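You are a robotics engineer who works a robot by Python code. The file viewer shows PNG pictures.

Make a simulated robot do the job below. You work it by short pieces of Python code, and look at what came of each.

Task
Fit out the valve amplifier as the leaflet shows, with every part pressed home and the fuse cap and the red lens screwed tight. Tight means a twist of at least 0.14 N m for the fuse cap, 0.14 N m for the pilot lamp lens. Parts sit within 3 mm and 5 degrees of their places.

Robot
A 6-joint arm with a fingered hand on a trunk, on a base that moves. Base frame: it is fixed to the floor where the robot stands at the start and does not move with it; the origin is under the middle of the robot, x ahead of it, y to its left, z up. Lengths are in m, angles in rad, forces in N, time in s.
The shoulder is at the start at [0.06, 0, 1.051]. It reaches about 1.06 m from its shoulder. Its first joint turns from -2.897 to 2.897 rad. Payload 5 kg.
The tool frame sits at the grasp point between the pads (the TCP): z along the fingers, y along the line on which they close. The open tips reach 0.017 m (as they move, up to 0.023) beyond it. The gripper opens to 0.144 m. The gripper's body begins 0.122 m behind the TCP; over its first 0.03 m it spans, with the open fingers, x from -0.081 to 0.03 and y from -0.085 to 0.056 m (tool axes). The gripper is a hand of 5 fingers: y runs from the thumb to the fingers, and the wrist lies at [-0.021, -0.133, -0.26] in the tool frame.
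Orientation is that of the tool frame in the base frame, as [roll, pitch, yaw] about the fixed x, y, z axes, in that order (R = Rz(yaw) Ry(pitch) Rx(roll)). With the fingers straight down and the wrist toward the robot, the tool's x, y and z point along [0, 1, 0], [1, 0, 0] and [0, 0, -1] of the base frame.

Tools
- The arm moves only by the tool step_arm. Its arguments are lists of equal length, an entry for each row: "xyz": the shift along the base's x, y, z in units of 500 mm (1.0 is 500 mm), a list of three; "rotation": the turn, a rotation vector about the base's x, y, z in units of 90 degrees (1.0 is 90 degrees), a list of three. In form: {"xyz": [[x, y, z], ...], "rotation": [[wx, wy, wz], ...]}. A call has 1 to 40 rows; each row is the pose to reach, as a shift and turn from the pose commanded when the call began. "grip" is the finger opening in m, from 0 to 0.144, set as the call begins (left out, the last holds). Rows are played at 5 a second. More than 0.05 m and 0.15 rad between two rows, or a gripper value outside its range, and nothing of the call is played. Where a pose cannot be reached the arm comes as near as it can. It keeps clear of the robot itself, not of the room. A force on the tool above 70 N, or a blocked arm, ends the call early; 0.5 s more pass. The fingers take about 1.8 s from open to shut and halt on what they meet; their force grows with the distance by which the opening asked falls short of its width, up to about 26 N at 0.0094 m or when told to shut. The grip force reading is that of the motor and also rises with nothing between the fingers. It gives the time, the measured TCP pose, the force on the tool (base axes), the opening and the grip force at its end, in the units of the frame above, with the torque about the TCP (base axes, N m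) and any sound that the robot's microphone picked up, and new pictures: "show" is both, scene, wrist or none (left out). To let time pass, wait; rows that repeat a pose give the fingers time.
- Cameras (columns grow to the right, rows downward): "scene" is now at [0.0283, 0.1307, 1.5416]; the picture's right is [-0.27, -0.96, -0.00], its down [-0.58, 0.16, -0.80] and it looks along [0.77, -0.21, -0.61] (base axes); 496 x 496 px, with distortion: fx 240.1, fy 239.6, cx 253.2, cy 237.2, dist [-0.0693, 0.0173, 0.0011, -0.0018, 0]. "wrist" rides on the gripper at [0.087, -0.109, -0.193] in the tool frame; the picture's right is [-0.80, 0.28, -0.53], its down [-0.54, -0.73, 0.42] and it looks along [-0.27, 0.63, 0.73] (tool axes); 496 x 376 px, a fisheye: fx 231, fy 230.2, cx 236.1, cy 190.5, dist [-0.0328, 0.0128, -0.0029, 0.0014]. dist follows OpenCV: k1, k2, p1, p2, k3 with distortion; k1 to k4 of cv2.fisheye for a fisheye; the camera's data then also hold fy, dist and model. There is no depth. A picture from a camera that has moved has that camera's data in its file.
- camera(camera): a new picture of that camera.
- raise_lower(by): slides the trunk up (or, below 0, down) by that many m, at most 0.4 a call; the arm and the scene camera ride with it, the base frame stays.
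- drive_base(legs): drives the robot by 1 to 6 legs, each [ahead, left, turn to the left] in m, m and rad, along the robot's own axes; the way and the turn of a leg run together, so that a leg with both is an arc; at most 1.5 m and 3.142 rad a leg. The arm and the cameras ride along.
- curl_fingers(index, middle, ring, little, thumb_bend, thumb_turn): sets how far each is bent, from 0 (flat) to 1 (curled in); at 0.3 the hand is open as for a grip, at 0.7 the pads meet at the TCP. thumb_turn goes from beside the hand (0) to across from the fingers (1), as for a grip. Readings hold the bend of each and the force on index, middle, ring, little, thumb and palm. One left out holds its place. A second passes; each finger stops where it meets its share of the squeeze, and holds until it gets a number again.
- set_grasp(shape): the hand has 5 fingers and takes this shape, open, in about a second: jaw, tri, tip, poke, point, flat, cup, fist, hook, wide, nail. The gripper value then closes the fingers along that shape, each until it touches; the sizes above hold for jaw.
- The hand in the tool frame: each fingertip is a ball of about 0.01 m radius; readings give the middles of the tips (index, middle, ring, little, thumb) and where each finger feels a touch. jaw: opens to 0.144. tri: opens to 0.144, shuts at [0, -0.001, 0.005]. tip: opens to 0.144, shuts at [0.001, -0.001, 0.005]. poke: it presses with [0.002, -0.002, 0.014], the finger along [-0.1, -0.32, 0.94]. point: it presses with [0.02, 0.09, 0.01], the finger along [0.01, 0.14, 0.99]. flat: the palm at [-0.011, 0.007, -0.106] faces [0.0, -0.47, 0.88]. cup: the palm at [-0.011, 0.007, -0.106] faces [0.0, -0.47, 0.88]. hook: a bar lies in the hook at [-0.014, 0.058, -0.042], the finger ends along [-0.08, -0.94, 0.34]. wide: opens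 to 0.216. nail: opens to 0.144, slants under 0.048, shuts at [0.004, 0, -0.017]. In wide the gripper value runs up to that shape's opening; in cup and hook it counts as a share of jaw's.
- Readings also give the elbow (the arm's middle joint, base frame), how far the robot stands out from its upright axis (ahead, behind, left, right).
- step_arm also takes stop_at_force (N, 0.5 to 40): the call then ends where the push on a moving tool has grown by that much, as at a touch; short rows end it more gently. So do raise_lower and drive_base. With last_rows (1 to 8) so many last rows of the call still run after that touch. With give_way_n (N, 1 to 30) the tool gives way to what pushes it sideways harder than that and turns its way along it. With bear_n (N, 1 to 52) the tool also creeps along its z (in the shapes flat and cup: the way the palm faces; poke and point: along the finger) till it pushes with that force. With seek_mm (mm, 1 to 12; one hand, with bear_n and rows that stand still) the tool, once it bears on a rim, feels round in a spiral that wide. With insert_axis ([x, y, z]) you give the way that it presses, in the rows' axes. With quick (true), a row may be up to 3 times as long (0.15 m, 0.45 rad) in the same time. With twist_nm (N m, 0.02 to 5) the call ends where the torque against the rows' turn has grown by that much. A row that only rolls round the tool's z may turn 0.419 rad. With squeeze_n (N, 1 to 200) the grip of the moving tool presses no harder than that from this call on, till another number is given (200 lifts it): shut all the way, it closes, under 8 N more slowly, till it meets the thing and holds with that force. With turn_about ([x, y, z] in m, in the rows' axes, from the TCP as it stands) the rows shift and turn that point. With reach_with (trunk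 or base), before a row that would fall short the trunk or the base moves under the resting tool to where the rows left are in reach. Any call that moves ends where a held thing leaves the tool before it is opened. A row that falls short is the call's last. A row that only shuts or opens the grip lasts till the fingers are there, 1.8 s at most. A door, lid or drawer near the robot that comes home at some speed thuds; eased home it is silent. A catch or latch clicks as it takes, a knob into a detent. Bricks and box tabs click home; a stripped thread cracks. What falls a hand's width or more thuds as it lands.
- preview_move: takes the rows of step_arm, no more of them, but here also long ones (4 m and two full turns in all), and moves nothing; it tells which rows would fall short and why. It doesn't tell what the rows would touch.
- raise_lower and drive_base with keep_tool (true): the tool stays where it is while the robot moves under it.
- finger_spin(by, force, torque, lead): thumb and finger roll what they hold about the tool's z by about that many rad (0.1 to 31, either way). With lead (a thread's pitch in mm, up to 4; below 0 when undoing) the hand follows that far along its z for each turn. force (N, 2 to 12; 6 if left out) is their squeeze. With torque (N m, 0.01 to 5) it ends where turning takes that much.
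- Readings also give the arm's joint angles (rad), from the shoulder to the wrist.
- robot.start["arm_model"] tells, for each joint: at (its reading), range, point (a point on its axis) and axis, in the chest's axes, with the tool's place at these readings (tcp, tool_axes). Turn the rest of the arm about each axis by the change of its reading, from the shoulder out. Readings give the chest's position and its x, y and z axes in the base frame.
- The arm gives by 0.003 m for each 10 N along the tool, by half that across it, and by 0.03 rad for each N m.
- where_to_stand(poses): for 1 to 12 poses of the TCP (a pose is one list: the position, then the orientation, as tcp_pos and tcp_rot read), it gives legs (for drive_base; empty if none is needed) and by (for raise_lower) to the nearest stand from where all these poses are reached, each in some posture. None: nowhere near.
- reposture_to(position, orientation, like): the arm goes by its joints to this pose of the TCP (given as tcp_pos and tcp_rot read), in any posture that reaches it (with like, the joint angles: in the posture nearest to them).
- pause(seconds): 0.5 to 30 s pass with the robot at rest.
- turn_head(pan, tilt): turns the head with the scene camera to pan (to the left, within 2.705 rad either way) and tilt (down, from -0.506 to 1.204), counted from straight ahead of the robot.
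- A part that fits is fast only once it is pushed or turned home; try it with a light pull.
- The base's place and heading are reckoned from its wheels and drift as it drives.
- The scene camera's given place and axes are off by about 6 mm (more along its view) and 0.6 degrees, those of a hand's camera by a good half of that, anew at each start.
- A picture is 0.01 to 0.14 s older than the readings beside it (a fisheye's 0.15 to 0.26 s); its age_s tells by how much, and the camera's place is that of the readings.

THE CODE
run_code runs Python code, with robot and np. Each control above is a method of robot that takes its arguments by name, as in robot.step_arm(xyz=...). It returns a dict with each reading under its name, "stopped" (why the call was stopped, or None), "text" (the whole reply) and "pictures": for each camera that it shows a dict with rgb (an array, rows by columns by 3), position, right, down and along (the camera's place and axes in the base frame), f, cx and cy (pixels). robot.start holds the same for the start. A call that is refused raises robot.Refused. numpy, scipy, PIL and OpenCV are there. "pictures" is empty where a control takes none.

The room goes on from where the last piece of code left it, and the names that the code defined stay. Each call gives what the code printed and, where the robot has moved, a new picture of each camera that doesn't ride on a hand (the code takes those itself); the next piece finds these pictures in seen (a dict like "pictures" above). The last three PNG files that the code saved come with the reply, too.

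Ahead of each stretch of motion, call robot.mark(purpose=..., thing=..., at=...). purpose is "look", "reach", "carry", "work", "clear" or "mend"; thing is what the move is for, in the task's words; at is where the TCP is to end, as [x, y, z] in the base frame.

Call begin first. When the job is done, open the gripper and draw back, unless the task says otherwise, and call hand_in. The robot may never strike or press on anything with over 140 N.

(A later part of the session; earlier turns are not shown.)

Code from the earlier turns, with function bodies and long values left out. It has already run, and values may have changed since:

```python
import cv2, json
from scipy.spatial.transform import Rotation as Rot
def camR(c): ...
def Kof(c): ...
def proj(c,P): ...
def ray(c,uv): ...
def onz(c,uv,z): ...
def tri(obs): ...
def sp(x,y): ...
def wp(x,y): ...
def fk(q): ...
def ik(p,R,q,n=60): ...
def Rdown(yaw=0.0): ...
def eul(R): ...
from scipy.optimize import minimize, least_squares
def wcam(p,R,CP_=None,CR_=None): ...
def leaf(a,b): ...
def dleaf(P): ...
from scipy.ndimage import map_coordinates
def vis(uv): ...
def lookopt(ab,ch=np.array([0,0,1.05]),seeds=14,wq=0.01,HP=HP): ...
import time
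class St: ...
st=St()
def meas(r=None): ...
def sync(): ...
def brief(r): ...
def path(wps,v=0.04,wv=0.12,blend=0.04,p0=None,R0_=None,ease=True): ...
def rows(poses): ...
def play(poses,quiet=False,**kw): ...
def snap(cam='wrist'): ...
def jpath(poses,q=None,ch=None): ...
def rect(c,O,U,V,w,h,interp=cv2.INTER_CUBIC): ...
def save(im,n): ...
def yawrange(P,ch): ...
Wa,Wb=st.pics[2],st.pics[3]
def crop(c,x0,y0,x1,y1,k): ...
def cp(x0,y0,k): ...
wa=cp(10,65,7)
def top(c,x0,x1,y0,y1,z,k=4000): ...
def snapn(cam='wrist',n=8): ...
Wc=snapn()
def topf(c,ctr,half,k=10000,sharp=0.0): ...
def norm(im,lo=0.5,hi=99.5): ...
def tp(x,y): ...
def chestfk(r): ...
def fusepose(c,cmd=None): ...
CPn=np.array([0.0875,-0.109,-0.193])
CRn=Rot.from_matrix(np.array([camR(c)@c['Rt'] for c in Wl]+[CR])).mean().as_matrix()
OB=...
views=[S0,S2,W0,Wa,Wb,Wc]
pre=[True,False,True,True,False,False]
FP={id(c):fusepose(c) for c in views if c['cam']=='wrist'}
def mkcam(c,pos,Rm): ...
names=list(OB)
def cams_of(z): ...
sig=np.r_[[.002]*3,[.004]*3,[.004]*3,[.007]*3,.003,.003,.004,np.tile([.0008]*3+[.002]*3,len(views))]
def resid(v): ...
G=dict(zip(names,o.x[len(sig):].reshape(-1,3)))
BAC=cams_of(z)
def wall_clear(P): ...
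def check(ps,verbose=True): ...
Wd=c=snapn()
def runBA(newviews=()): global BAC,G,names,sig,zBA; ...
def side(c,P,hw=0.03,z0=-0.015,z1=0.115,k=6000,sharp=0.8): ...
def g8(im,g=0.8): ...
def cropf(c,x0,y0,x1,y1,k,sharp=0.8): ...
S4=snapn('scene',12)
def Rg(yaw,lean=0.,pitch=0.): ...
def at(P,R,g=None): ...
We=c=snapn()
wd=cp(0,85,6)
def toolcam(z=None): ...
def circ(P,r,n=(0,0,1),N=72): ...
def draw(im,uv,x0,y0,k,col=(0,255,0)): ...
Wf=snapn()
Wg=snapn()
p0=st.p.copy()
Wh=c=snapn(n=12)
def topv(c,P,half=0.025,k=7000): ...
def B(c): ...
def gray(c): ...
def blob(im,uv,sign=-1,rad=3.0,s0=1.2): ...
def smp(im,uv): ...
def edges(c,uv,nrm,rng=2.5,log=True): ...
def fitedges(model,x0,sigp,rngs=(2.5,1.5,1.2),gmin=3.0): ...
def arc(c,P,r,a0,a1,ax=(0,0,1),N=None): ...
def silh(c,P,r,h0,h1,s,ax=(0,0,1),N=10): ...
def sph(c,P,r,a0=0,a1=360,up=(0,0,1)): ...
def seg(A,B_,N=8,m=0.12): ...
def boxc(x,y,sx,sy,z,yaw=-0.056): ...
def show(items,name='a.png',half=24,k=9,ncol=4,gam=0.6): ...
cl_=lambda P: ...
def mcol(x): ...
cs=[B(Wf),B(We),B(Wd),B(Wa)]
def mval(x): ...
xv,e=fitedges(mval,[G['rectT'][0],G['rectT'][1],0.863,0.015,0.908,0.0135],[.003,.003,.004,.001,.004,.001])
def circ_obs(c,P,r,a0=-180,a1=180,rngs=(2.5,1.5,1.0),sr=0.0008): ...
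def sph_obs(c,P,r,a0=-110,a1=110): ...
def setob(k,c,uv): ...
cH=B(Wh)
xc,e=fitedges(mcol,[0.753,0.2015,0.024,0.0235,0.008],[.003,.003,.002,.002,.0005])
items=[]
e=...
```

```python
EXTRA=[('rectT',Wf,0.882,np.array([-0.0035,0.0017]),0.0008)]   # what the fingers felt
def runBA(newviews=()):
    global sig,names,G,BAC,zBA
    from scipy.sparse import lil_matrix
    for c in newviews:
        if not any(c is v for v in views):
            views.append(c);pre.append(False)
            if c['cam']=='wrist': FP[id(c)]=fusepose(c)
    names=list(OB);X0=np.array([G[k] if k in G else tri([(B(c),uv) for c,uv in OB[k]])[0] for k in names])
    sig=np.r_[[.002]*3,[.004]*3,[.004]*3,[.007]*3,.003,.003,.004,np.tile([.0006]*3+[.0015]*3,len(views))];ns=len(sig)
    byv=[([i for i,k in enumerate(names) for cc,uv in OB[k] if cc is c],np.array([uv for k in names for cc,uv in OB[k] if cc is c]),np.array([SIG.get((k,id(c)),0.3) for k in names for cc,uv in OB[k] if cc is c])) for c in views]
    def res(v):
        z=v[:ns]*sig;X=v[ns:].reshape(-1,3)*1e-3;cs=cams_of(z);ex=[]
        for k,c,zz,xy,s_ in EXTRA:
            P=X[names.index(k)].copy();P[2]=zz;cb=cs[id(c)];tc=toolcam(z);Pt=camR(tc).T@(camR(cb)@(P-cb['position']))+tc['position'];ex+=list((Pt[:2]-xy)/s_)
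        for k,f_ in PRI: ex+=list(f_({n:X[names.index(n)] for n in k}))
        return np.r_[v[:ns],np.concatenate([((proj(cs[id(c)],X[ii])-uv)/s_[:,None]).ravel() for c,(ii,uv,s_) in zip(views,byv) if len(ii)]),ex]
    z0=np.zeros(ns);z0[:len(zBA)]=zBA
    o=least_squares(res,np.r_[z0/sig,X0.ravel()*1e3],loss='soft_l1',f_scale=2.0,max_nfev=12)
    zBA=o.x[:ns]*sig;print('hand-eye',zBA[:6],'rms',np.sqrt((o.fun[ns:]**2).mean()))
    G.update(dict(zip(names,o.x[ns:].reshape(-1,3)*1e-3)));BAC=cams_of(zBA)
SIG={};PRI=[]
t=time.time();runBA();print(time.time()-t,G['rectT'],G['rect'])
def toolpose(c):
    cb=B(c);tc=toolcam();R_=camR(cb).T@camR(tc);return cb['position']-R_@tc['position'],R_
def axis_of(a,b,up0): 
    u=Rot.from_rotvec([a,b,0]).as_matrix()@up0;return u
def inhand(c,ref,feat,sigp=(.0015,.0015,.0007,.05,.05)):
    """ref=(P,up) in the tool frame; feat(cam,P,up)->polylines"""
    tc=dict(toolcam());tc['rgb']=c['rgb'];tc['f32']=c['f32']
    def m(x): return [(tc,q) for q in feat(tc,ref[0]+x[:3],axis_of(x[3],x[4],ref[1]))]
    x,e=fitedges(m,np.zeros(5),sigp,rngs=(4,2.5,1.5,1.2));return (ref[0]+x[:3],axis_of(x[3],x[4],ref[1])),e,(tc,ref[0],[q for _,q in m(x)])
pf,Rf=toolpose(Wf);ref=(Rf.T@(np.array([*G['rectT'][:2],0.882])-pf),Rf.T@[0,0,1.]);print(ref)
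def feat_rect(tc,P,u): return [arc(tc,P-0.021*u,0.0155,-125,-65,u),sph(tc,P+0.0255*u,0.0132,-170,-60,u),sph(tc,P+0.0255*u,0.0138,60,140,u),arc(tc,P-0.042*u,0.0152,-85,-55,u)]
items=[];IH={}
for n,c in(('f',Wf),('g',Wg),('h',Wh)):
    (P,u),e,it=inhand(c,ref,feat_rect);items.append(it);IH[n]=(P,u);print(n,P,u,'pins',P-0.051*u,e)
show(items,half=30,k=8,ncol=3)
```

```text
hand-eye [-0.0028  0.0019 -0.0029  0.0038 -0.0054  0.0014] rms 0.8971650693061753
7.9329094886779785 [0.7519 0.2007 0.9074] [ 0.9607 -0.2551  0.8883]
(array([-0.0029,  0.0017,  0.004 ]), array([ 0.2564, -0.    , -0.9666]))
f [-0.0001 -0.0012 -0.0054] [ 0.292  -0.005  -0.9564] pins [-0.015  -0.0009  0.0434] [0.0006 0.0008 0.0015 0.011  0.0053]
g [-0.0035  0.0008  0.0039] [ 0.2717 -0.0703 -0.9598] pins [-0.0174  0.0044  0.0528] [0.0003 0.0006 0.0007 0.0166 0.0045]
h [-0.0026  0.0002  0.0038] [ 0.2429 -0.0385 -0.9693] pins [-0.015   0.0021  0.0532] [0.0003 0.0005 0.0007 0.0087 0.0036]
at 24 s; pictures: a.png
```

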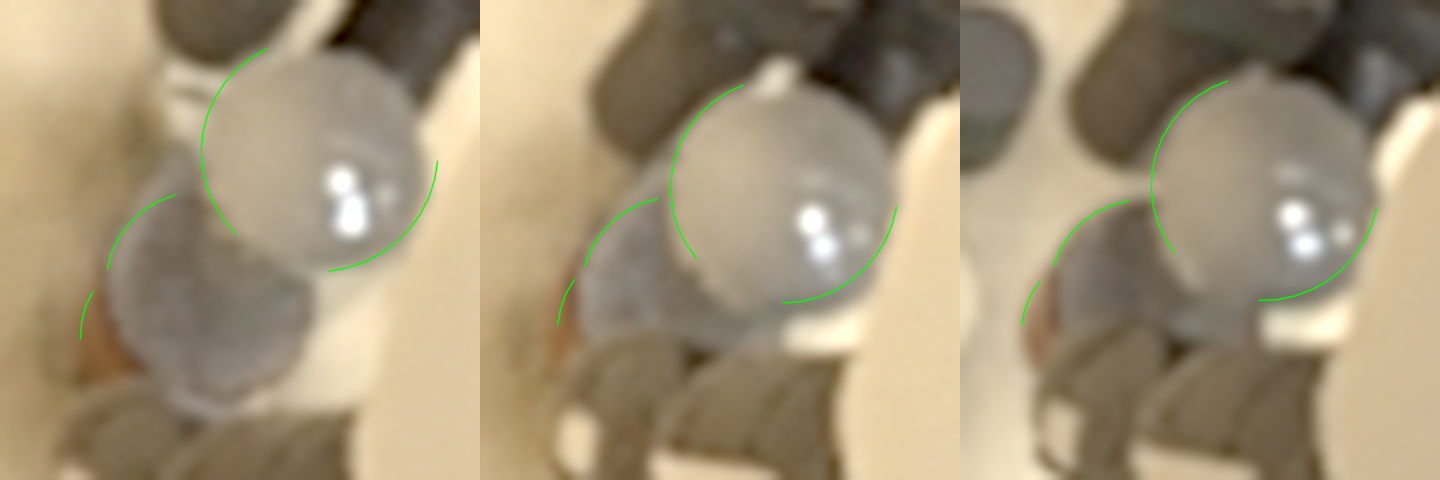

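```python
robot.mark(purpose='mend',thing='rectifier valve (grip anew, a quarter turn is needed)',at=list(map(float,p0)))
R=Rg(-22,15);pb=p0+R@[-0.0007,0,0]
ps=path([(pb+[0,0,0.045],R),(pb+[0,0,0.014],R)],v=0.025,blend=0.012)
r=play(ps)
r=play(path([(pb+[0,0,-0.002],R)],v=0.004,ease=False),stop_at_force=2.5);print(r['fingertips'],r.get('touch'))
Wi=snapn();print(pb,meas(Wg['r'])[0])
save(np.hstack([g8(cropf(c,170,180,280,330,7),0.6) for c in(Wg,Wi)]),'w.png')
```

```text
stopped: None | time_s=25.1 tcp_pos=[0.7503, 0.2029, 0.9] tcp_rot=[-3.14, -0.26, 1.184] force=[-0.1, 0.3, 0.5] wrist_torque=[0.02, 0.0, 0.0] width=0.0185 gripper_force=7.8 finger forces=[3.6, 5.8, 0.0, 0.0, 8.8, 0.1]
    touch : [[0.0061, 0.0096, 0.0049], [-0.0099, 0.0135, 0.0068], None, None, [-0.002, -0.0156, 0.0029]]
    joints allow a turn about the tool's z of : [1.571, -0.524]
stopped: stopped in row 4: the force on the tool changed by as much as was asked; the commanded pose now lies on the row's line, as far along as the tool got | time_s=26.7 tcp_pos=[0.7496, 0.2034, 0.8867] tcp_rot=[3.141, -0.26, 1.184] force=[1.3, -0.2, 0.2] wrist_torque=[-0.05, -0.02, 0.01] width=0.0189 gripper_force=9.6 finger forces=[4.1, 7.9, 0.0, 0.0, 10.2, 0.0]
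    touch : [[0.0065, 0.01, 0.0046], [-0.0095, 0.0133, 0.007], None, None, [-0.0025, -0.0158, 0.0025]]
    joints allow a turn about the tool's z of : [1.745, -0.524]
    stopped in row 4 : the force on the tool changed by as much as was asked; the commanded pose now lies on the row's line, as far along as the tool got
[[0.0132, 0.0146, 0.0062], [-0.0124, 0.0203, 0.0057], [-0.0345, -0.0064, -0.0933], [-0.0519, -0.0083, -0.1006], [0.0005, -0.0235, 0.0038]] [[0.0065, 0.01, 0.0046], [-0.0095, 0.0133, 0.007], None, None, [-0.0025, -0.0158, 0.0025]]
[0.7509 0.2025 0.8867] [0.7512 0.204  0.8852]
at 27 s; pictures: scene, w.png
```

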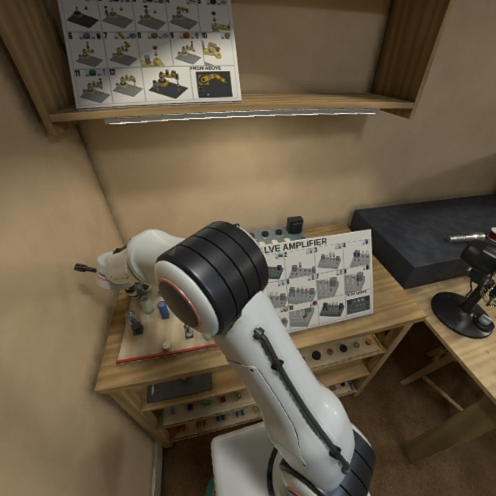

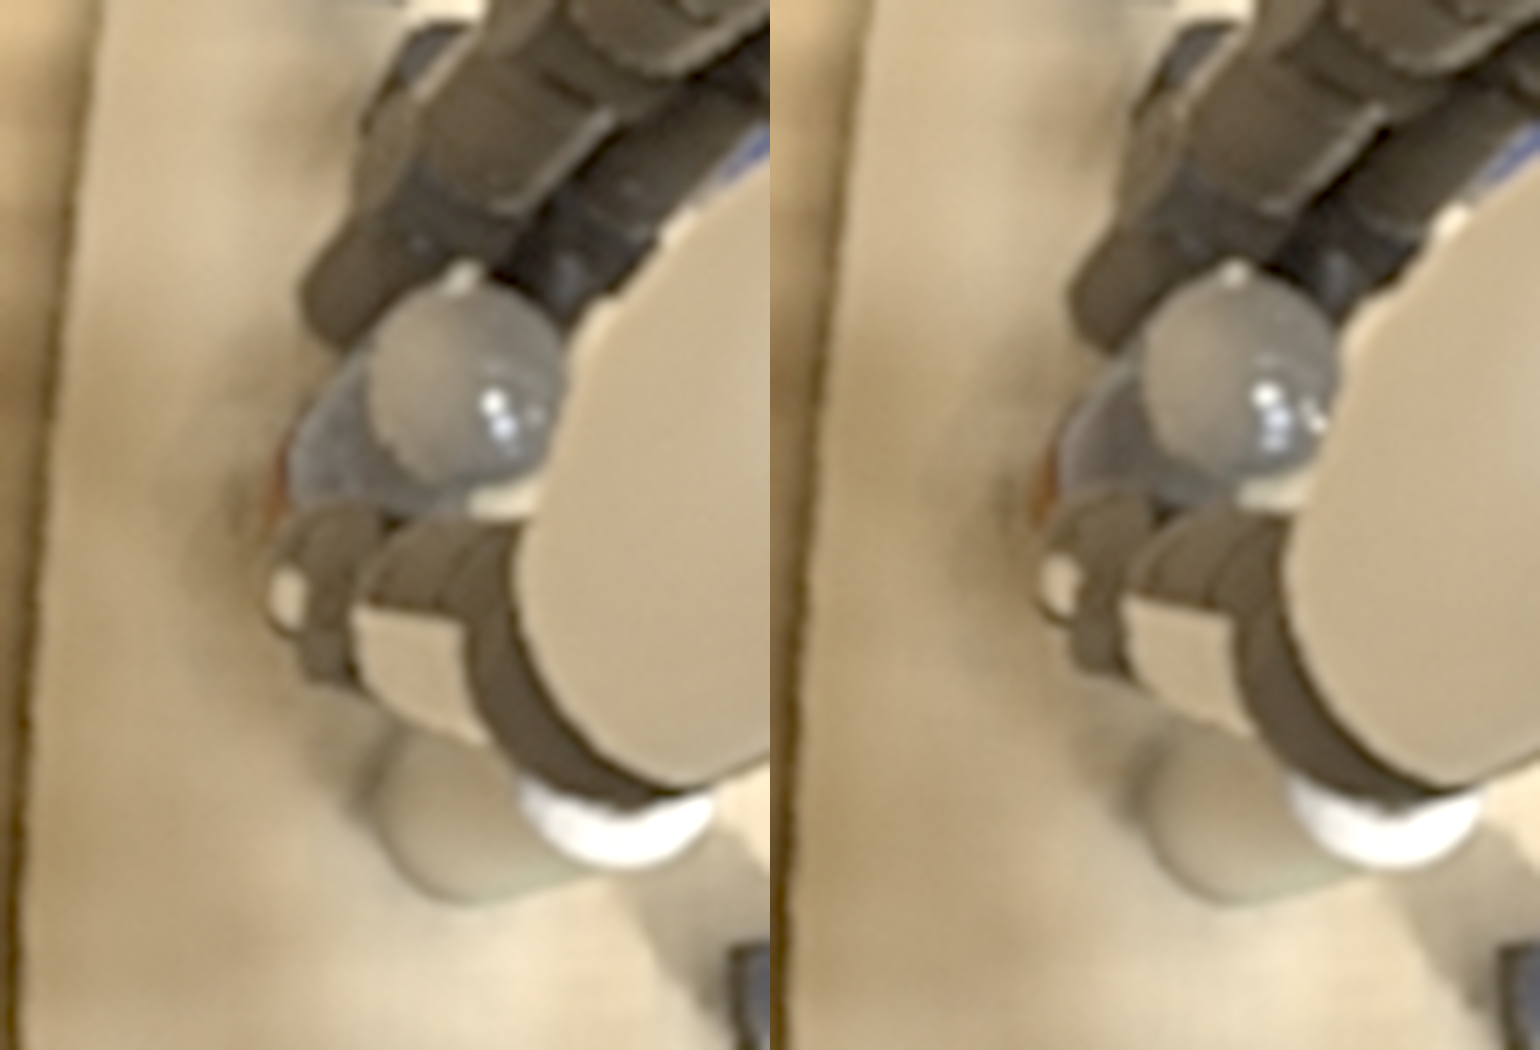

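```python
def play(poses,quiet=False,**kw):
    for i in range(0,len(poses),40):
        ch=poses[i:i+40];r=robot.step_arm(**rows(ch),**kw);st.r=r;st.log.append({k:v for k,v in r.items() if k!='pictures'})
        if any(k in kw for k in('bear_n','give_way_n')):
            st.p=meas()[0];st.R=ch[-1][1].copy() if not r['stopped'] and 'give_way_n' not in kw else (meas()[1] if np.abs(ch[-1][1]-st.R).max()>1e-6 or 'give_way_n' in kw else st.R)
        elif r['stopped']:
            pm,Rm=meas();P=[(st.p,st.R)]+list(ch);best=None
            for a,b in zip(P[:-1],P[1:]):
                w_=Rot.from_matrix(b[1]@a[1].T).as_rotvec()
                for t in np.linspace(0,1,21):
                    p_=a[0]+t*(b[0]-a[0]);R_=Rot.from_rotvec(w_*t).as_matrix()@a[1];d=np.linalg.norm(p_-pm)**2+(0.2*np.linalg.norm(Rot.from_matrix(R_@Rm.T).as_rotvec()))**2
                    if best is None or d<best[0]: best=(d,p_,R_)
            st.p,st.R=best[1:]
        else: st.p,st.R=ch[-1][0].copy(),ch[-1][1].copy()
        if r['stopped']: break
    if not quiet: brief(r)
    return r
def brief(r):
    ks=['time_s','tcp_pos','tcp_rot','force','mean force','wrist_torque','width','gripper_force','finger forces']
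    print('stopped:',r['stopped'],'|',' '.join(f"{k}={r[k]}" for k in ks if k in r))
    for k in r:
        if k not in robot.start and not k.startswith(('mean force','joints allow','stopped in')): print('   ',k,':',r[k])
st.p=np.array([pb[0],pb[1],0.8870]);st.R=R.copy()
gp=np.array([-0.0003,0.0005,0.005])
V=np.array([*G['rectT'][:2],0.0]);R1=Rg(62)
ps=[(st.p,st.R)]*2+path([(st.p+[0,0,0.042],R),at(V+[0,0,0.928],Rg(20,5)),at(V+[0,0,0.925],R1)],v=0.025,wv=0.13,blend=0.012)
ps2=path([at(V+[0,0,0.878],R1)],p0=ps[-1][0],R0_=R1,v=0.025)
ok=check(ps+ps2)
Rp=Rg(-27);print(robot.preview_move(**rows(path([at([0.961,-0.255,0.99],Rp),at([0.961,-0.255,0.92],Rp)],v=0.1,wv=0.3)))['text'])
print(jpath(ps)[0].round(2))
```

```text
n=22 leaf 0.167 wall 0.016 shelf 0.161 ikerr 0.0000 dqmax 0.30 qend [-0.41  0.6   0.    1.51  0.52  0.72 -1.36] ['every row is in reach']
every row is in reach
fingertips at the last pose, as now bent (base frame): [[0.98, -0.249, 0.919], [0.974, -0.274, 0.919], [0.94, -0.282, 1.018], [0.93, -0.296, 1.025], [0.94, -0.242, 0.921]]
[[-0.65  0.49  0.    1.71 -1.05  0.65  1.64]
 [-0.65  0.49  0.    1.71 -1.05  0.65  1.64]
 [-0.65  0.48  0.    1.71 -1.04  0.66  1.62]
 [-0.65  0.46  0.    1.7  -1.01  0.69  1.56]
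 [-0.65  0.43  0.    1.68 -0.97  0.7   1.48]
 [-0.63  0.42  0.    1.69 -0.9   0.63  1.33]
 [-0.6   0.42  0.    1.69 -0.81  0.57  1.15]
 [-0.58  0.42  0.    1.69 -0.68  0.52  0.94]
 [-0.56  0.42  0.    1.68 -0.53  0.48  0.69]
 [-0.54  0.43  0.    1.66 -0.36  0.47  0.41]
 [-0.52  0.43  0.    1.64 -0.19  0.48  0.13]
 [-0.5   0.44  0.    1.63 -0.01  0.49 -0.17]
 [-0.47  0.46  0.    1.61  0.15  0.52 -0.46]
 [-0.45  0.47  0.    1.58  0.28  0.57 -0.71]
 [-0.44  0.49  0.    1.55  0.36  0.64 -0.94]
 [-0.42  0.52  0.    1.51  0.4   0.72 -1.13]
 [-0.41  0.54  0.    1.48  0.42  0.79 -1.25]
 [-0.41  0.55  0.    1.47  0.42  0.81 -1.29]]
at 27 s; pictures: scene
```

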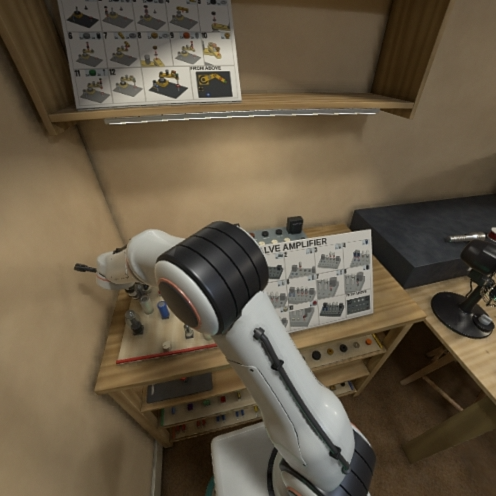

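```python
ps=[(st.p,st.R)]*2+path([(st.p+[0,0,0.048],R),at(V+[0,0,0.935],Rg(20,5)),at(V+[0,0,0.93],R1)],v=0.025,wv=0.12,blend=0.012)
assert check(ps)
r=play(ps,grip=0.044);Wj=c=snapn()
save(cv2.resize(g8(c['f32'],0.7),None,fx=3,fy=3,interpolation=cv2.INTER_CUBIC),'w.png')
items=[]
for k,r_ in[('capA',0.0103),('canC',0.0093),('knD',0.0118),('fcapT',0.0125),('canB',0.009)]:
    uv0=proj(B(c),G[k])[0];print(k,uv0)
for k in['pAT','pBT','rectT']: print(k,proj(B(c),G[k])[0])
```

```text
n=19 leaf 0.188 wall 0.016 shelf 0.156 ikerr 0.0000 dqmax 0.27 qend [-0.41  0.54  0.    1.47  0.41  0.82 -1.28] ['every row is in reach']
stopped: None | time_s=31.8 tcp_pos=[0.7526, 0.2018, 0.9342] tcp_rot=[3.14, 0.007, 2.651] force=[0.2, -0.4, -0.7] wrist_torque=[0.0, 0.01, 0.03] width=0.0439 gripper_force=0.1 finger forces=[0.0, 0.0, 0.1, 0.1, 0.0, 0.0]
capA [136.6587 320.3882]
canC [167.8321 264.6931]
knD [221.142  262.6159]
fcapT [250.8217 267.5492]
canB [143.9967 441.2162]
pAT [ 96.9776 224.8546]
pBT [304.5258 246.8935]
rectT [216.2395 246.0447]
at 32 s; pictures: scene, w.png
```

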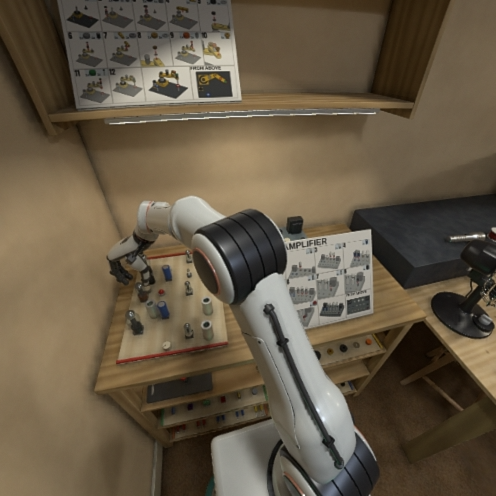

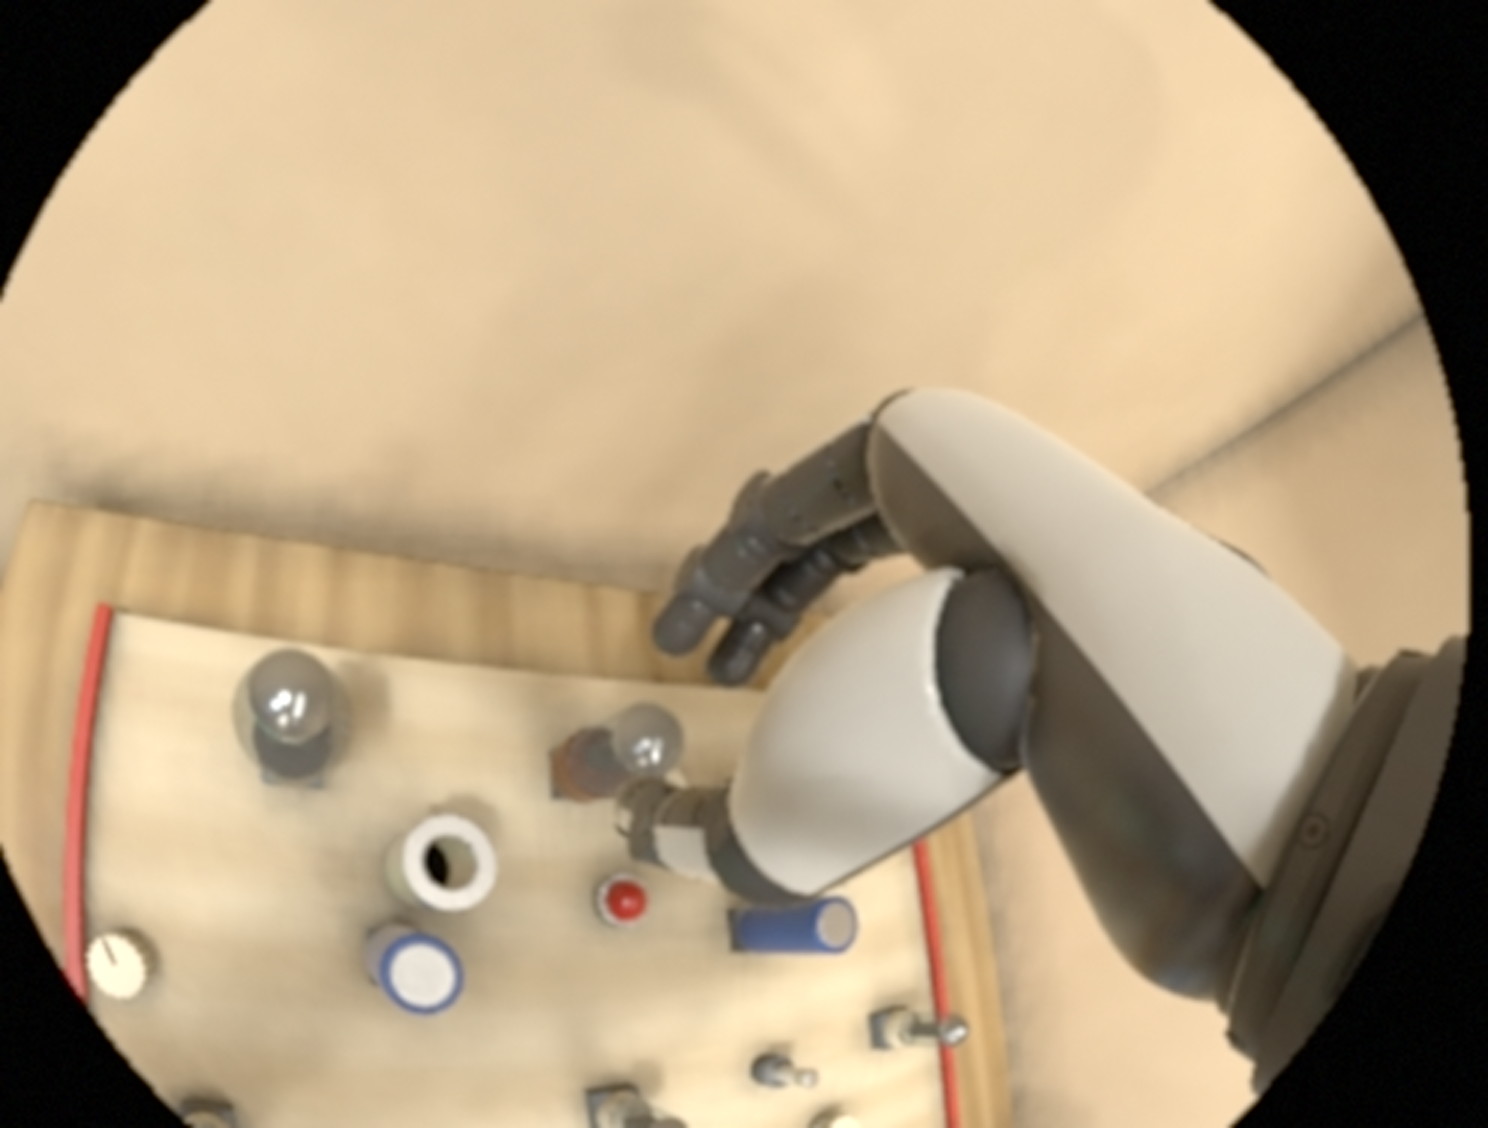

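```python
S6=snapn('scene',12)
save(np.hstack([g8(cropf(c,110,245,230,370,6,0.3),0.7) for c in(S4,S6)]),'s.png')
im=cv2.resize(g8(Wj['f32'],0.7),None,fx=3,fy=3,interpolation=cv2.INTER_CUBIC)
for k in G: draw(im,proj(B(Wj),G[k]),0,0,3,(0,255,0))
save(im[480:,:1100],'w.png')
print(B(Wj)['position'],Wj['position'],Wj['r']['joint angles'],chestfk(Wj['r'])[0])
```

```text
[0.6255 0.1476 1.1291] [0.6221 0.1464 1.1259] [-0.41, 0.538, 0.0, 1.471, 0.41, 0.805, -1.276] [0.7509 0.2021 0.9334]
at 32 s; pictures: s.png, w.png
```

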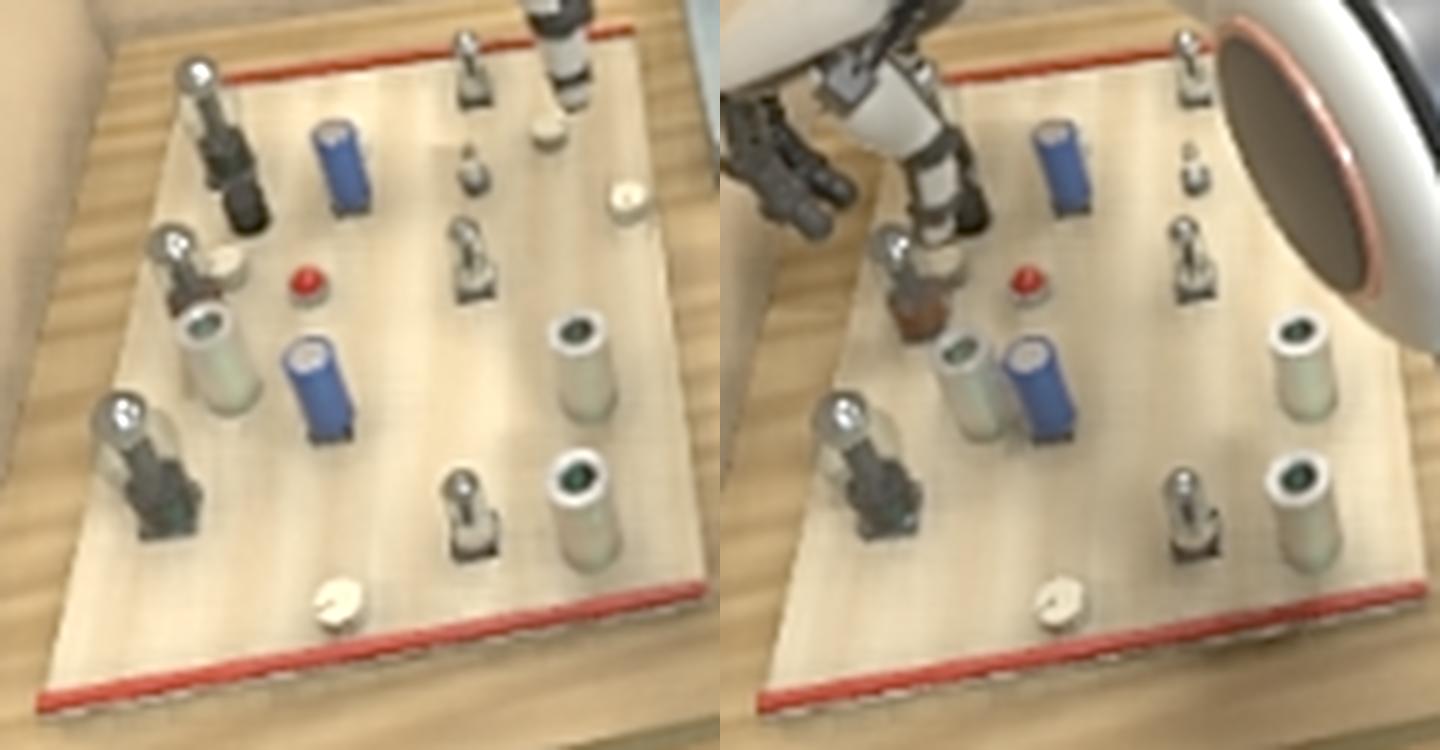

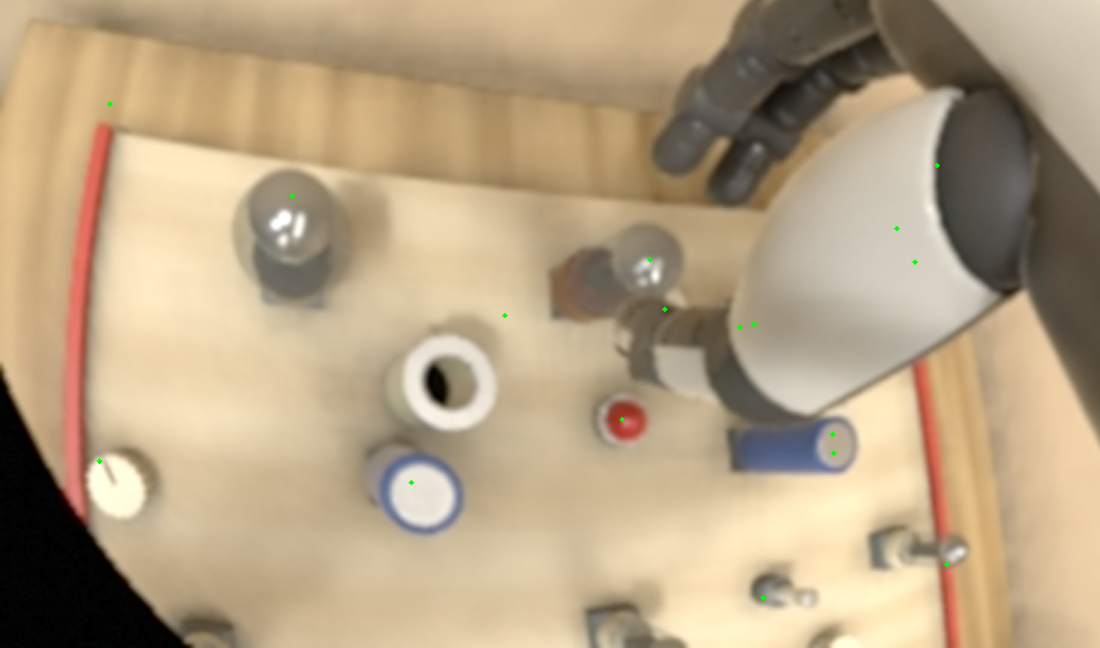

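```python
def shift_test(a,b,pts):
    ga=(gray(a)/gray(a).mean()*120).clip(0,255).astype(np.uint8);gb=(gray(b)/gray(b).mean()*120).clip(0,255).astype(np.uint8)
    p=np.array(pts,np.float32).reshape(-1,1,2);q,s,_=cv2.calcOpticalFlowPyrLK(ga,gb,p,None,winSize=(21,21),maxLevel=2);return (q-p).reshape(-1,2).round(2).tolist()
pts=[(97,232),(40,320),(140,324),(278,308),(208,300)]
c2=snapn();print(shift_test(Wj,c2,pts),c2['age_s'])
r=robot.pause(seconds=0.5);st.r=r;brief(r);c3=snapn();print(shift_test(Wj,c3,pts),c3['position'],r['joint angles'])
```

```text
[[0.0, -0.0], [-0.0, -0.0], [0.0, -0.0], [0.0, -0.0], [0.0, -0.009999999776482582]] 0.255
stopped: None | time_s=32.3 tcp_pos=[0.7525, 0.2018, 0.9343] tcp_rot=[-3.142, 0.004, 2.648] force=[-1.3, 0.2, 0.4] mean force=[0.04, 0.18, -0.36] wrist_torque=[0.0, -0.01, 0.0] width=0.0439 gripper_force=0.0 finger forces=[0.1, 0.1, 0.0, 0.0, 0.1, 0.1]
[[-0.41999998688697815, -6.389999866485596], [-4.309999942779541, -7.760000228881836], [-4.260000228881836, -3.5], [-1.7000000476837158, 2.5999999046325684], [-2.259999990463257, 0.4099999964237213]] [0.6223 0.1464 1.1261] [-0.408, 0.538, 0.0, 1.471, 0.412, 0.805, -1.274]
at 32 s; pictures: scene
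```

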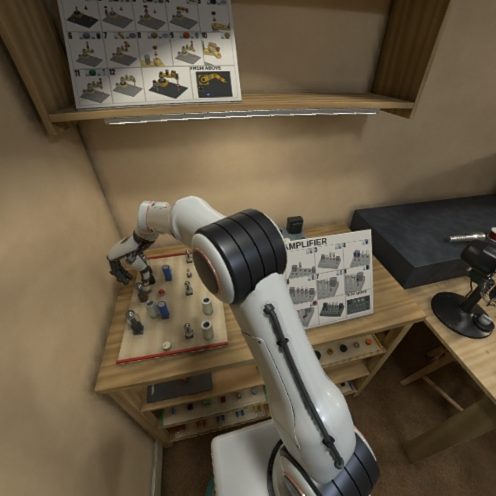

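```python
Wk=c3;LOOSE={id(c) for c in(Wa,Wb,Wc,Wd,We,Wf,Wh)}
def runBA(newviews=(),nfev=12):
    global sig,names,G,BAC,zBA
    for c in newviews:
        if not any(c is v for v in views):
            views.append(c);pre.append(False)
            if c['cam']=='wrist': FP[id(c)]=fusepose(c)
    names=list(OB);X0=np.array([G[k] if k in G else tri([(B(c),uv) for c,uv in OB[k]])[0] for k in names])
    sig=np.r_[[.002]*3,[.004]*3,[.004]*3,[.007]*3,.003,.003,.004,np.concatenate([[.003]*3+[.005]*3 if id(c) in LOOSE else [.0006]*3+[.0015]*3 for c in views])];ns=len(sig)
    byv=[([i for i,k in enumerate(names) for cc,uv in OB[k] if cc is c],np.array([uv for k in names for cc,uv in OB[k] if cc is c]),np.array([SIG.get((k,id(c)),0.3) for k in names for cc,uv in OB[k] if cc is c])) for c in views]
    ni={k:i for i,k in enumerate(names)}
    def cam1(z,i):
        c=views[i];e=z[15+6*i:21+6*i]
        if c['cam']=='wrist':
            p,R=FP[id(c)];pos=p+R@(CPn+z[0:3]);M=cv2.Rodrigues(z[3:6])[0]@CRn@R.T
        else: pos=c['position']+z[6:9];M=cv2.Rodrigues(z[9:12])[0]@camR(c)
        pos=pos+e[:3];M=M@cv2.Rodrigues(e[3:])[0].T
        if pre[i]:
            Rz=cv2.Rodrigues(np.array([0,0,z[14]]))[0];pos=Rz@pos+[z[12],z[13],0];M=M@Rz.T
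        return mkcam(c,pos,M)
    def rv(z,X,i):
        ii,uv,s_=byv[i]
        return ((proj(cam1(z,i),X[ii])-uv)/s_[:,None]).ravel() if len(ii) else np.zeros(0)
    def rx(z,X):
        ex=[]
        for k,c,zz,xy,s_ in EXTRA:
            P=X[ni[k]].copy();P[2]=zz;cb=cam1(z,[i for i,v in enumerate(views) if v is c][0]);tc=toolcam(z);Pt=camR(tc).T@(camR(cb)@(P-cb['position']))+tc['position'];ex+=list((Pt[:2]-xy)/s_)
        for k,f_ in PRI: ex+=list(f_(np.array([X[ni[n]] for n in k])))
        return np.array(ex)
    z=np.zeros(ns);z[:len(zBA)]=zBA;X=X0.copy();N=ns+X.size
    for it in range(nfev):
        H=np.zeros((N,N));g_=np.zeros(N);H[range(ns),range(ns)]+=1;g_[:ns]+=z/sig;tot=[]
        for i in range(len(views)):
            ii=byv[i][0]
            if not ii: continue
            r0=rv(z,X,i);tot+=list(r0);cols=list(range(15))+list(range(15+6*i,21+6*i));J=np.zeros((len(r0),N))
            for j in cols:
                z2=z.copy();z2[j]+=sig[j]*1e-2;J[:,j]=(rv(z2,X,i)-r0)/1e-2
            for a in range(3):
                X2=X.copy();X2[:,a]+=1e-5;d=(rv(z,X2,i)-r0)/1e-2
                for m,l in enumerate(ii): J[2*m:2*m+2,ns+3*l+a]=d[2*m:2*m+2]
            w_=1/np.sqrt(1+(r0/2)**2);H+=J.T@(J*w_[:,None]);g_+=J.T@(r0*w_)
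        r0=rx(z,X)
        if len(r0):
            J=np.zeros((len(r0),N));ls={ni[e[0]] for e in EXTRA}|{ni[n] for k,_ in PRI for n in k}
            vs=[i for i,v in enumerate(views) if any(v is e[1] for e in EXTRA)]
            for j in list(range(6))+[15+6*i+a for i in vs for a in range(6)]:
                z2=z.copy();z2[j]+=sig[j]*1e-2;J[:,j]=(rx(z2,X)-r0)/1e-2
            for l in ls:
                for a in range(3):
                    X2=X.copy();X2[l,a]+=1e-5;J[:,ns+3*l+a]=(rx(z,X2)-r0)/1e-2
            H+=J.T@J;g_+=J.T@r0
        d=-np.linalg.solve(H+1e-4*np.eye(N),g_);z+=d[:ns]*sig;X+=d[ns:].reshape(-1,3)*1e-3
        if np.abs(d).max()<0.02: break
    zBA=z;G.update(dict(zip(names,X)));BAC=cams_of(zBA);sd_=np.sqrt(np.diag(np.linalg.inv(H+1e-4*np.eye(N))))
    global GS;GS=dict(zip(names,sd_[ns:].reshape(-1,3)))
    print('hand-eye',zBA[:6],'+-',(sd_[:6]*sig[:6]),'rms',np.sqrt(np.mean(np.square(tot))).round(2))
items=[]
def addc(k,c,r_,**kw):
    uv,rr,it=circ_obs(c,G[k],r_,**kw);items.append(it);setob(k,c,uv);SIG[(k,id(c))]=0.2;return rr
def adds(k,c,r_,**kw):
    uv,rr,it=sph_obs(c,G[k],r_,**kw);items.append(it);setob(k,c,uv);SIG[(k,id(c))]=0.3;return rr
for k,r_ in[('capA',0.0103),('capB',0.0103),('knA',0.0118)]: addc(k,Wk,r_,rngs=(3,2,1.2,1.0))
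adds('pAT',Wk,0.0137)
for k,r_ in[('capA',0.0103),('canA',0.0085)]: addc(k,Wi,r_)
adds('pBT',Wi,0.0137)
G['rect2']=G['rectT'].copy();uv,rr,it=sph_obs(Wk,G['rectT'],0.014,-100,100);items.append(it);uvr=uv
show(items,half=20,k=6,ncol=4)
im=cv2.resize(g8(Wk['f32'],0.7),None,fx=3,fy=3,interpolation=cv2.INTER_CUBIC);save(im[480:,:1100],'w.png')
```

```text
at 32 s; pictures: a.png, w.png
```

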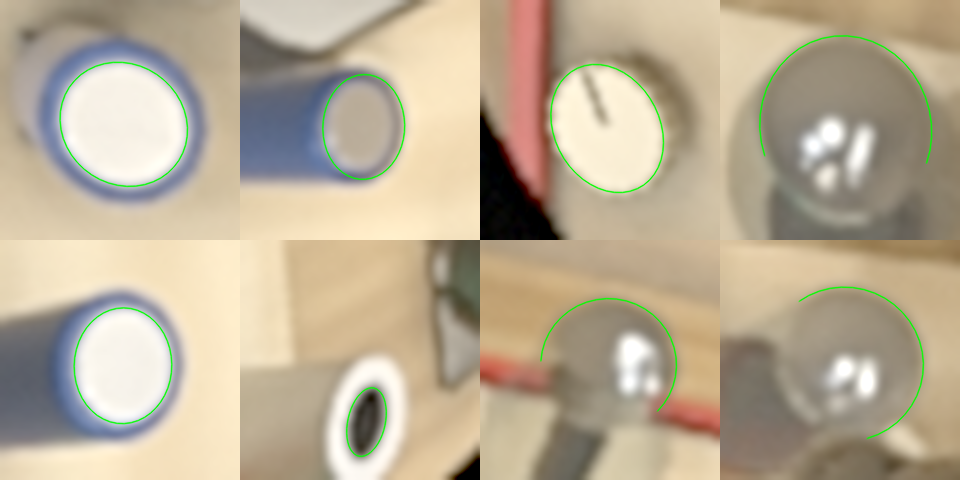

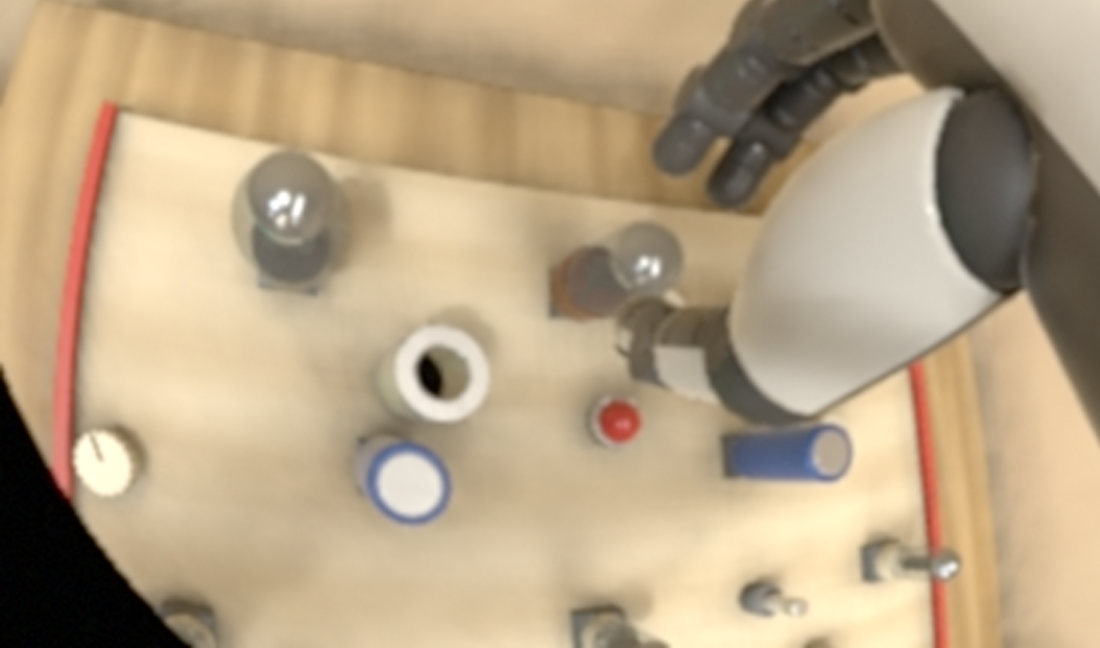

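```python
for k,v in {'capB':(829,453),'rail_nl':(110,102),'svC':(945,564),'fuse':(760,599)}.items(): setob(k,Wk,wp(v[0],v[1]+480));SIG[(k,id(Wk))]=0.4
OB['fuseT']=[(Wk,wp(795,606+480)),(Wd,wd(935,774))]
OB['lensR']=[(Wk,wp(615,421+480)),(Wd,wd(419,786))]
runBA([Wk,Wi])
for k in['rectT','pAT','pBT','capA','capB','svA','svB','svC','fuse','fuseT','lensR','rect','c1']: print(k,G[k],GS[k].round(1))
V=onz(B(Wk),uvr,G['rectT'][2]);print('rect now',V)
uv,rr,it=circ_obs(Wk,onz(B(Wk),wp(441,853),G['canC'][2]),0.0093);CANC=it[1];print('can C now',CANC,np.linalg.norm((CANC-G['capA'])[:2]))
def settle(ps,n=2): return list(ps)+[ps[-1]]*n
tg=at([V[0],V[1],0.878],R1)
robot.mark(purpose='reach',thing='rectifier valve',at=list(map(float,tg[0])))
ps=settle(path([(tg[0]+[0,0,0.035],R1),tg],v=0.025,blend=0.01),1)
r=play(ps);Wl_=snapn()
r=play([(st.p,st.R)]*2,grip=0.0,squeeze_n=4);print(r['fingertips']);Wm=snapn()
save(np.hstack([g8(cropf(c,170,180,280,330,7),0.6) for c in(Wl_,Wm)]),'w.png')
```

```text
hand-eye [-0.0032  0.0026 -0.0019  0.0035 -0.0048  0.003 ] +- [0.0007 0.0007 0.0017 0.0021 0.0021 0.0019] rms 0.87
rectT [0.7519 0.2009 0.907 ] [0.7 0.7 2.1]
pAT [0.6225 0.2086 0.926 ] [0.7 0.7 2. ]
pBT [0.8804 0.1935 0.9249] [1.  0.7 2.1]
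capA [0.6596 0.1239 0.9008] [0.7 0.7 2. ]
capB [0.8332 0.1137 0.9   ] [1.1 0.8 2.3]
svA [0.568  0.0492 0.8863] [0.9 0.8 2.1]
svB [0.7411 0.0387 0.8867] [0.9 0.8 2.2]
svC [0.9153 0.0296 0.8861] [1.2 0.9 2.3]
fuse [0.8291 0.0346 0.8393] [1.1 0.8 2.3]
fuseT [0.829  0.0345 0.8653] [1.3 0.9 2.6]
lensR [0.7636 0.1397 0.8381] [1.  0.8 2.7]
rect [ 0.9611 -0.2542  0.8863] [1.6 1.4 2.6]
c1 [ 0.8867 -0.1617  0.8841] [1.4 1.2 2.5]
rect now [0.7501 0.2011 0.907 ]
can C now [0.6747 0.1611 0.8975] 0.04020847131524743
stopped: None | time_s=33.8 tcp_pos=[0.7488, 0.2013, 0.8832] tcp_rot=[-3.141, 0.0, 2.651] force=[-0.9, -0.8, -0.1] wrist_torque=[0.0, -0.07, -0.02] width=0.0439 gripper_force=0.1 finger forces=[0.1, 0.0, 0.0, 0.0, 0.0, 0.0]
stopped: None | time_s=35.5 tcp_pos=[0.7489, 0.2014, 0.8837] tcp_rot=[-3.141, 0.002, 2.651] force=[0.1, -0.3, 0.6] mean force=[0.22, 0.02, 0.2] wrist_torque=[0.0, -0.02, 0.02] width=0.0198 gripper_force=3.3 finger forces=[2.3, 2.8, 0.1, 0.1, 4.0, 0.0]
    touch : [[0.0072, 0.0106, 0.0061], [-0.0103, 0.014, 0.0068], None, None, [-0.0018, -0.0134, 0.0036]]
[[0.013, 0.0171, 0.0055], [-0.0122, 0.0214, 0.0056], [-0.0349, -0.009, -0.085], [-0.0509, -0.01, -0.0937], [0.0001, -0.0243, 0.0039]]
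at 36 s; pictures: scene, w.png
```

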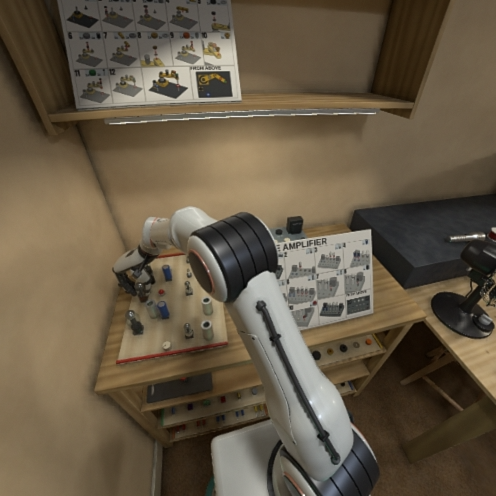

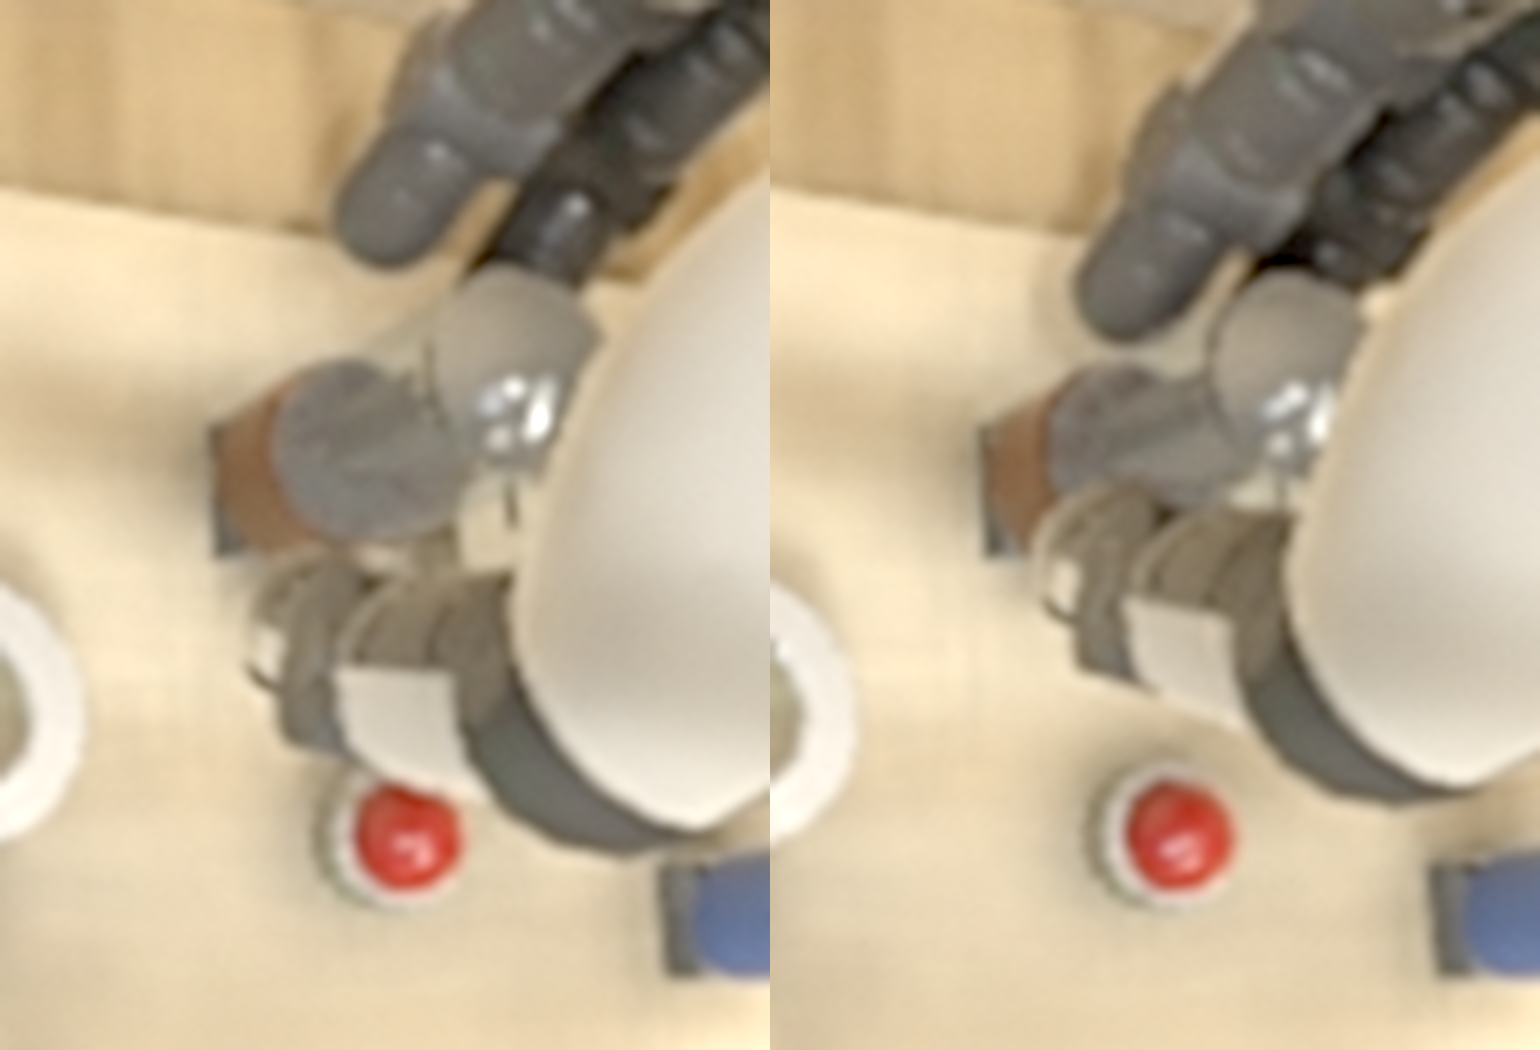

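```python
EXTRA=[('rectT',Wf,0.882,np.array([-0.0035,0.0017]),0.001)]
robot.mark(purpose='carry',thing='rectifier valve',at=[0.961,-0.254,0.93])
TYAW,AYAW=-3.2,-2.4
pgrasp,Rgrasp=toolpose(Wm);print(pgrasp,st.p)
gv=R1.T@(np.array([V[0],V[1],0.878])-pgrasp);print('valve in tool',gv)
Rp=Rg(62-90+(AYAW-TYAW))
SK=np.array([0.9615,-0.254,0.886])
up=path([(st.p+[0,0,0.02],R1)],v=0.02)
ps=settle(path([(up[-1][0]+[0,0,0.055],R1),at([0.82,0.07,1.0],Rg(35),gv),at([0.945,-0.24,1.005],Rp,gv),at([SK[0],SK[1],0.985],Rp,gv),at([SK[0],SK[1],0.947],Rp,gv)],p0=up[-1][0],R0_=R1,v=0.04,blend=0.025),1)
assert check(up+ps)
r=play(up,quiet=True);r=play(ps,squeeze_n=20,grip=0.0);print(r['fingertips']);Wn=c=snapn(n=12)
save(cv2.resize(g8(c['f32'],0.7),None,fx=3,fy=3,interpolation=cv2.INTER_CUBIC),'w.png')
save(np.hstack([g8(cropf(c,170,180,280,330,7),0.6) for c in(Wm,Wn)]),'a.png')
```

```text
[0.7491 0.2015 0.8835] [0.7496 0.2008 0.883 ]
valve in tool [-0.0011  0.0002  0.0055]
n=23 leaf 0.108 wall 0.017 shelf 0.065 ikerr 0.0000 dqmax 0.13 qend [ 0.07  0.77  0.    1.05 -0.59  0.87  0.37] ['every row is in reach']
stopped: None | time_s=41.1 tcp_pos=[0.9611, -0.2535, 0.9514] tcp_rot=[-3.139, 0.0, 1.096] force=[0.1, -0.3, -0.5] wrist_torque=[0.02, 0.0, 0.0] width=0.0188 gripper_force=13.5 finger forces=[6.5, 10.6, 0.1, 0.0, 13.8, 0.0]
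    touch : [[0.0068, 0.0106, 0.0059], [-0.0097, 0.0144, 0.0052], None, None, [-0.0025, -0.0139, 0.0041]]
[[0.0133, 0.0151, 0.0051], [-0.0115, 0.021, 0.0051], [-0.0364, -0.0056, -0.0927], [-0.0526, -0.0077, -0.1003], [-0.0006, -0.0222, 0.0041]]
at 41 s; pictures: scene, w.png, a.png
```

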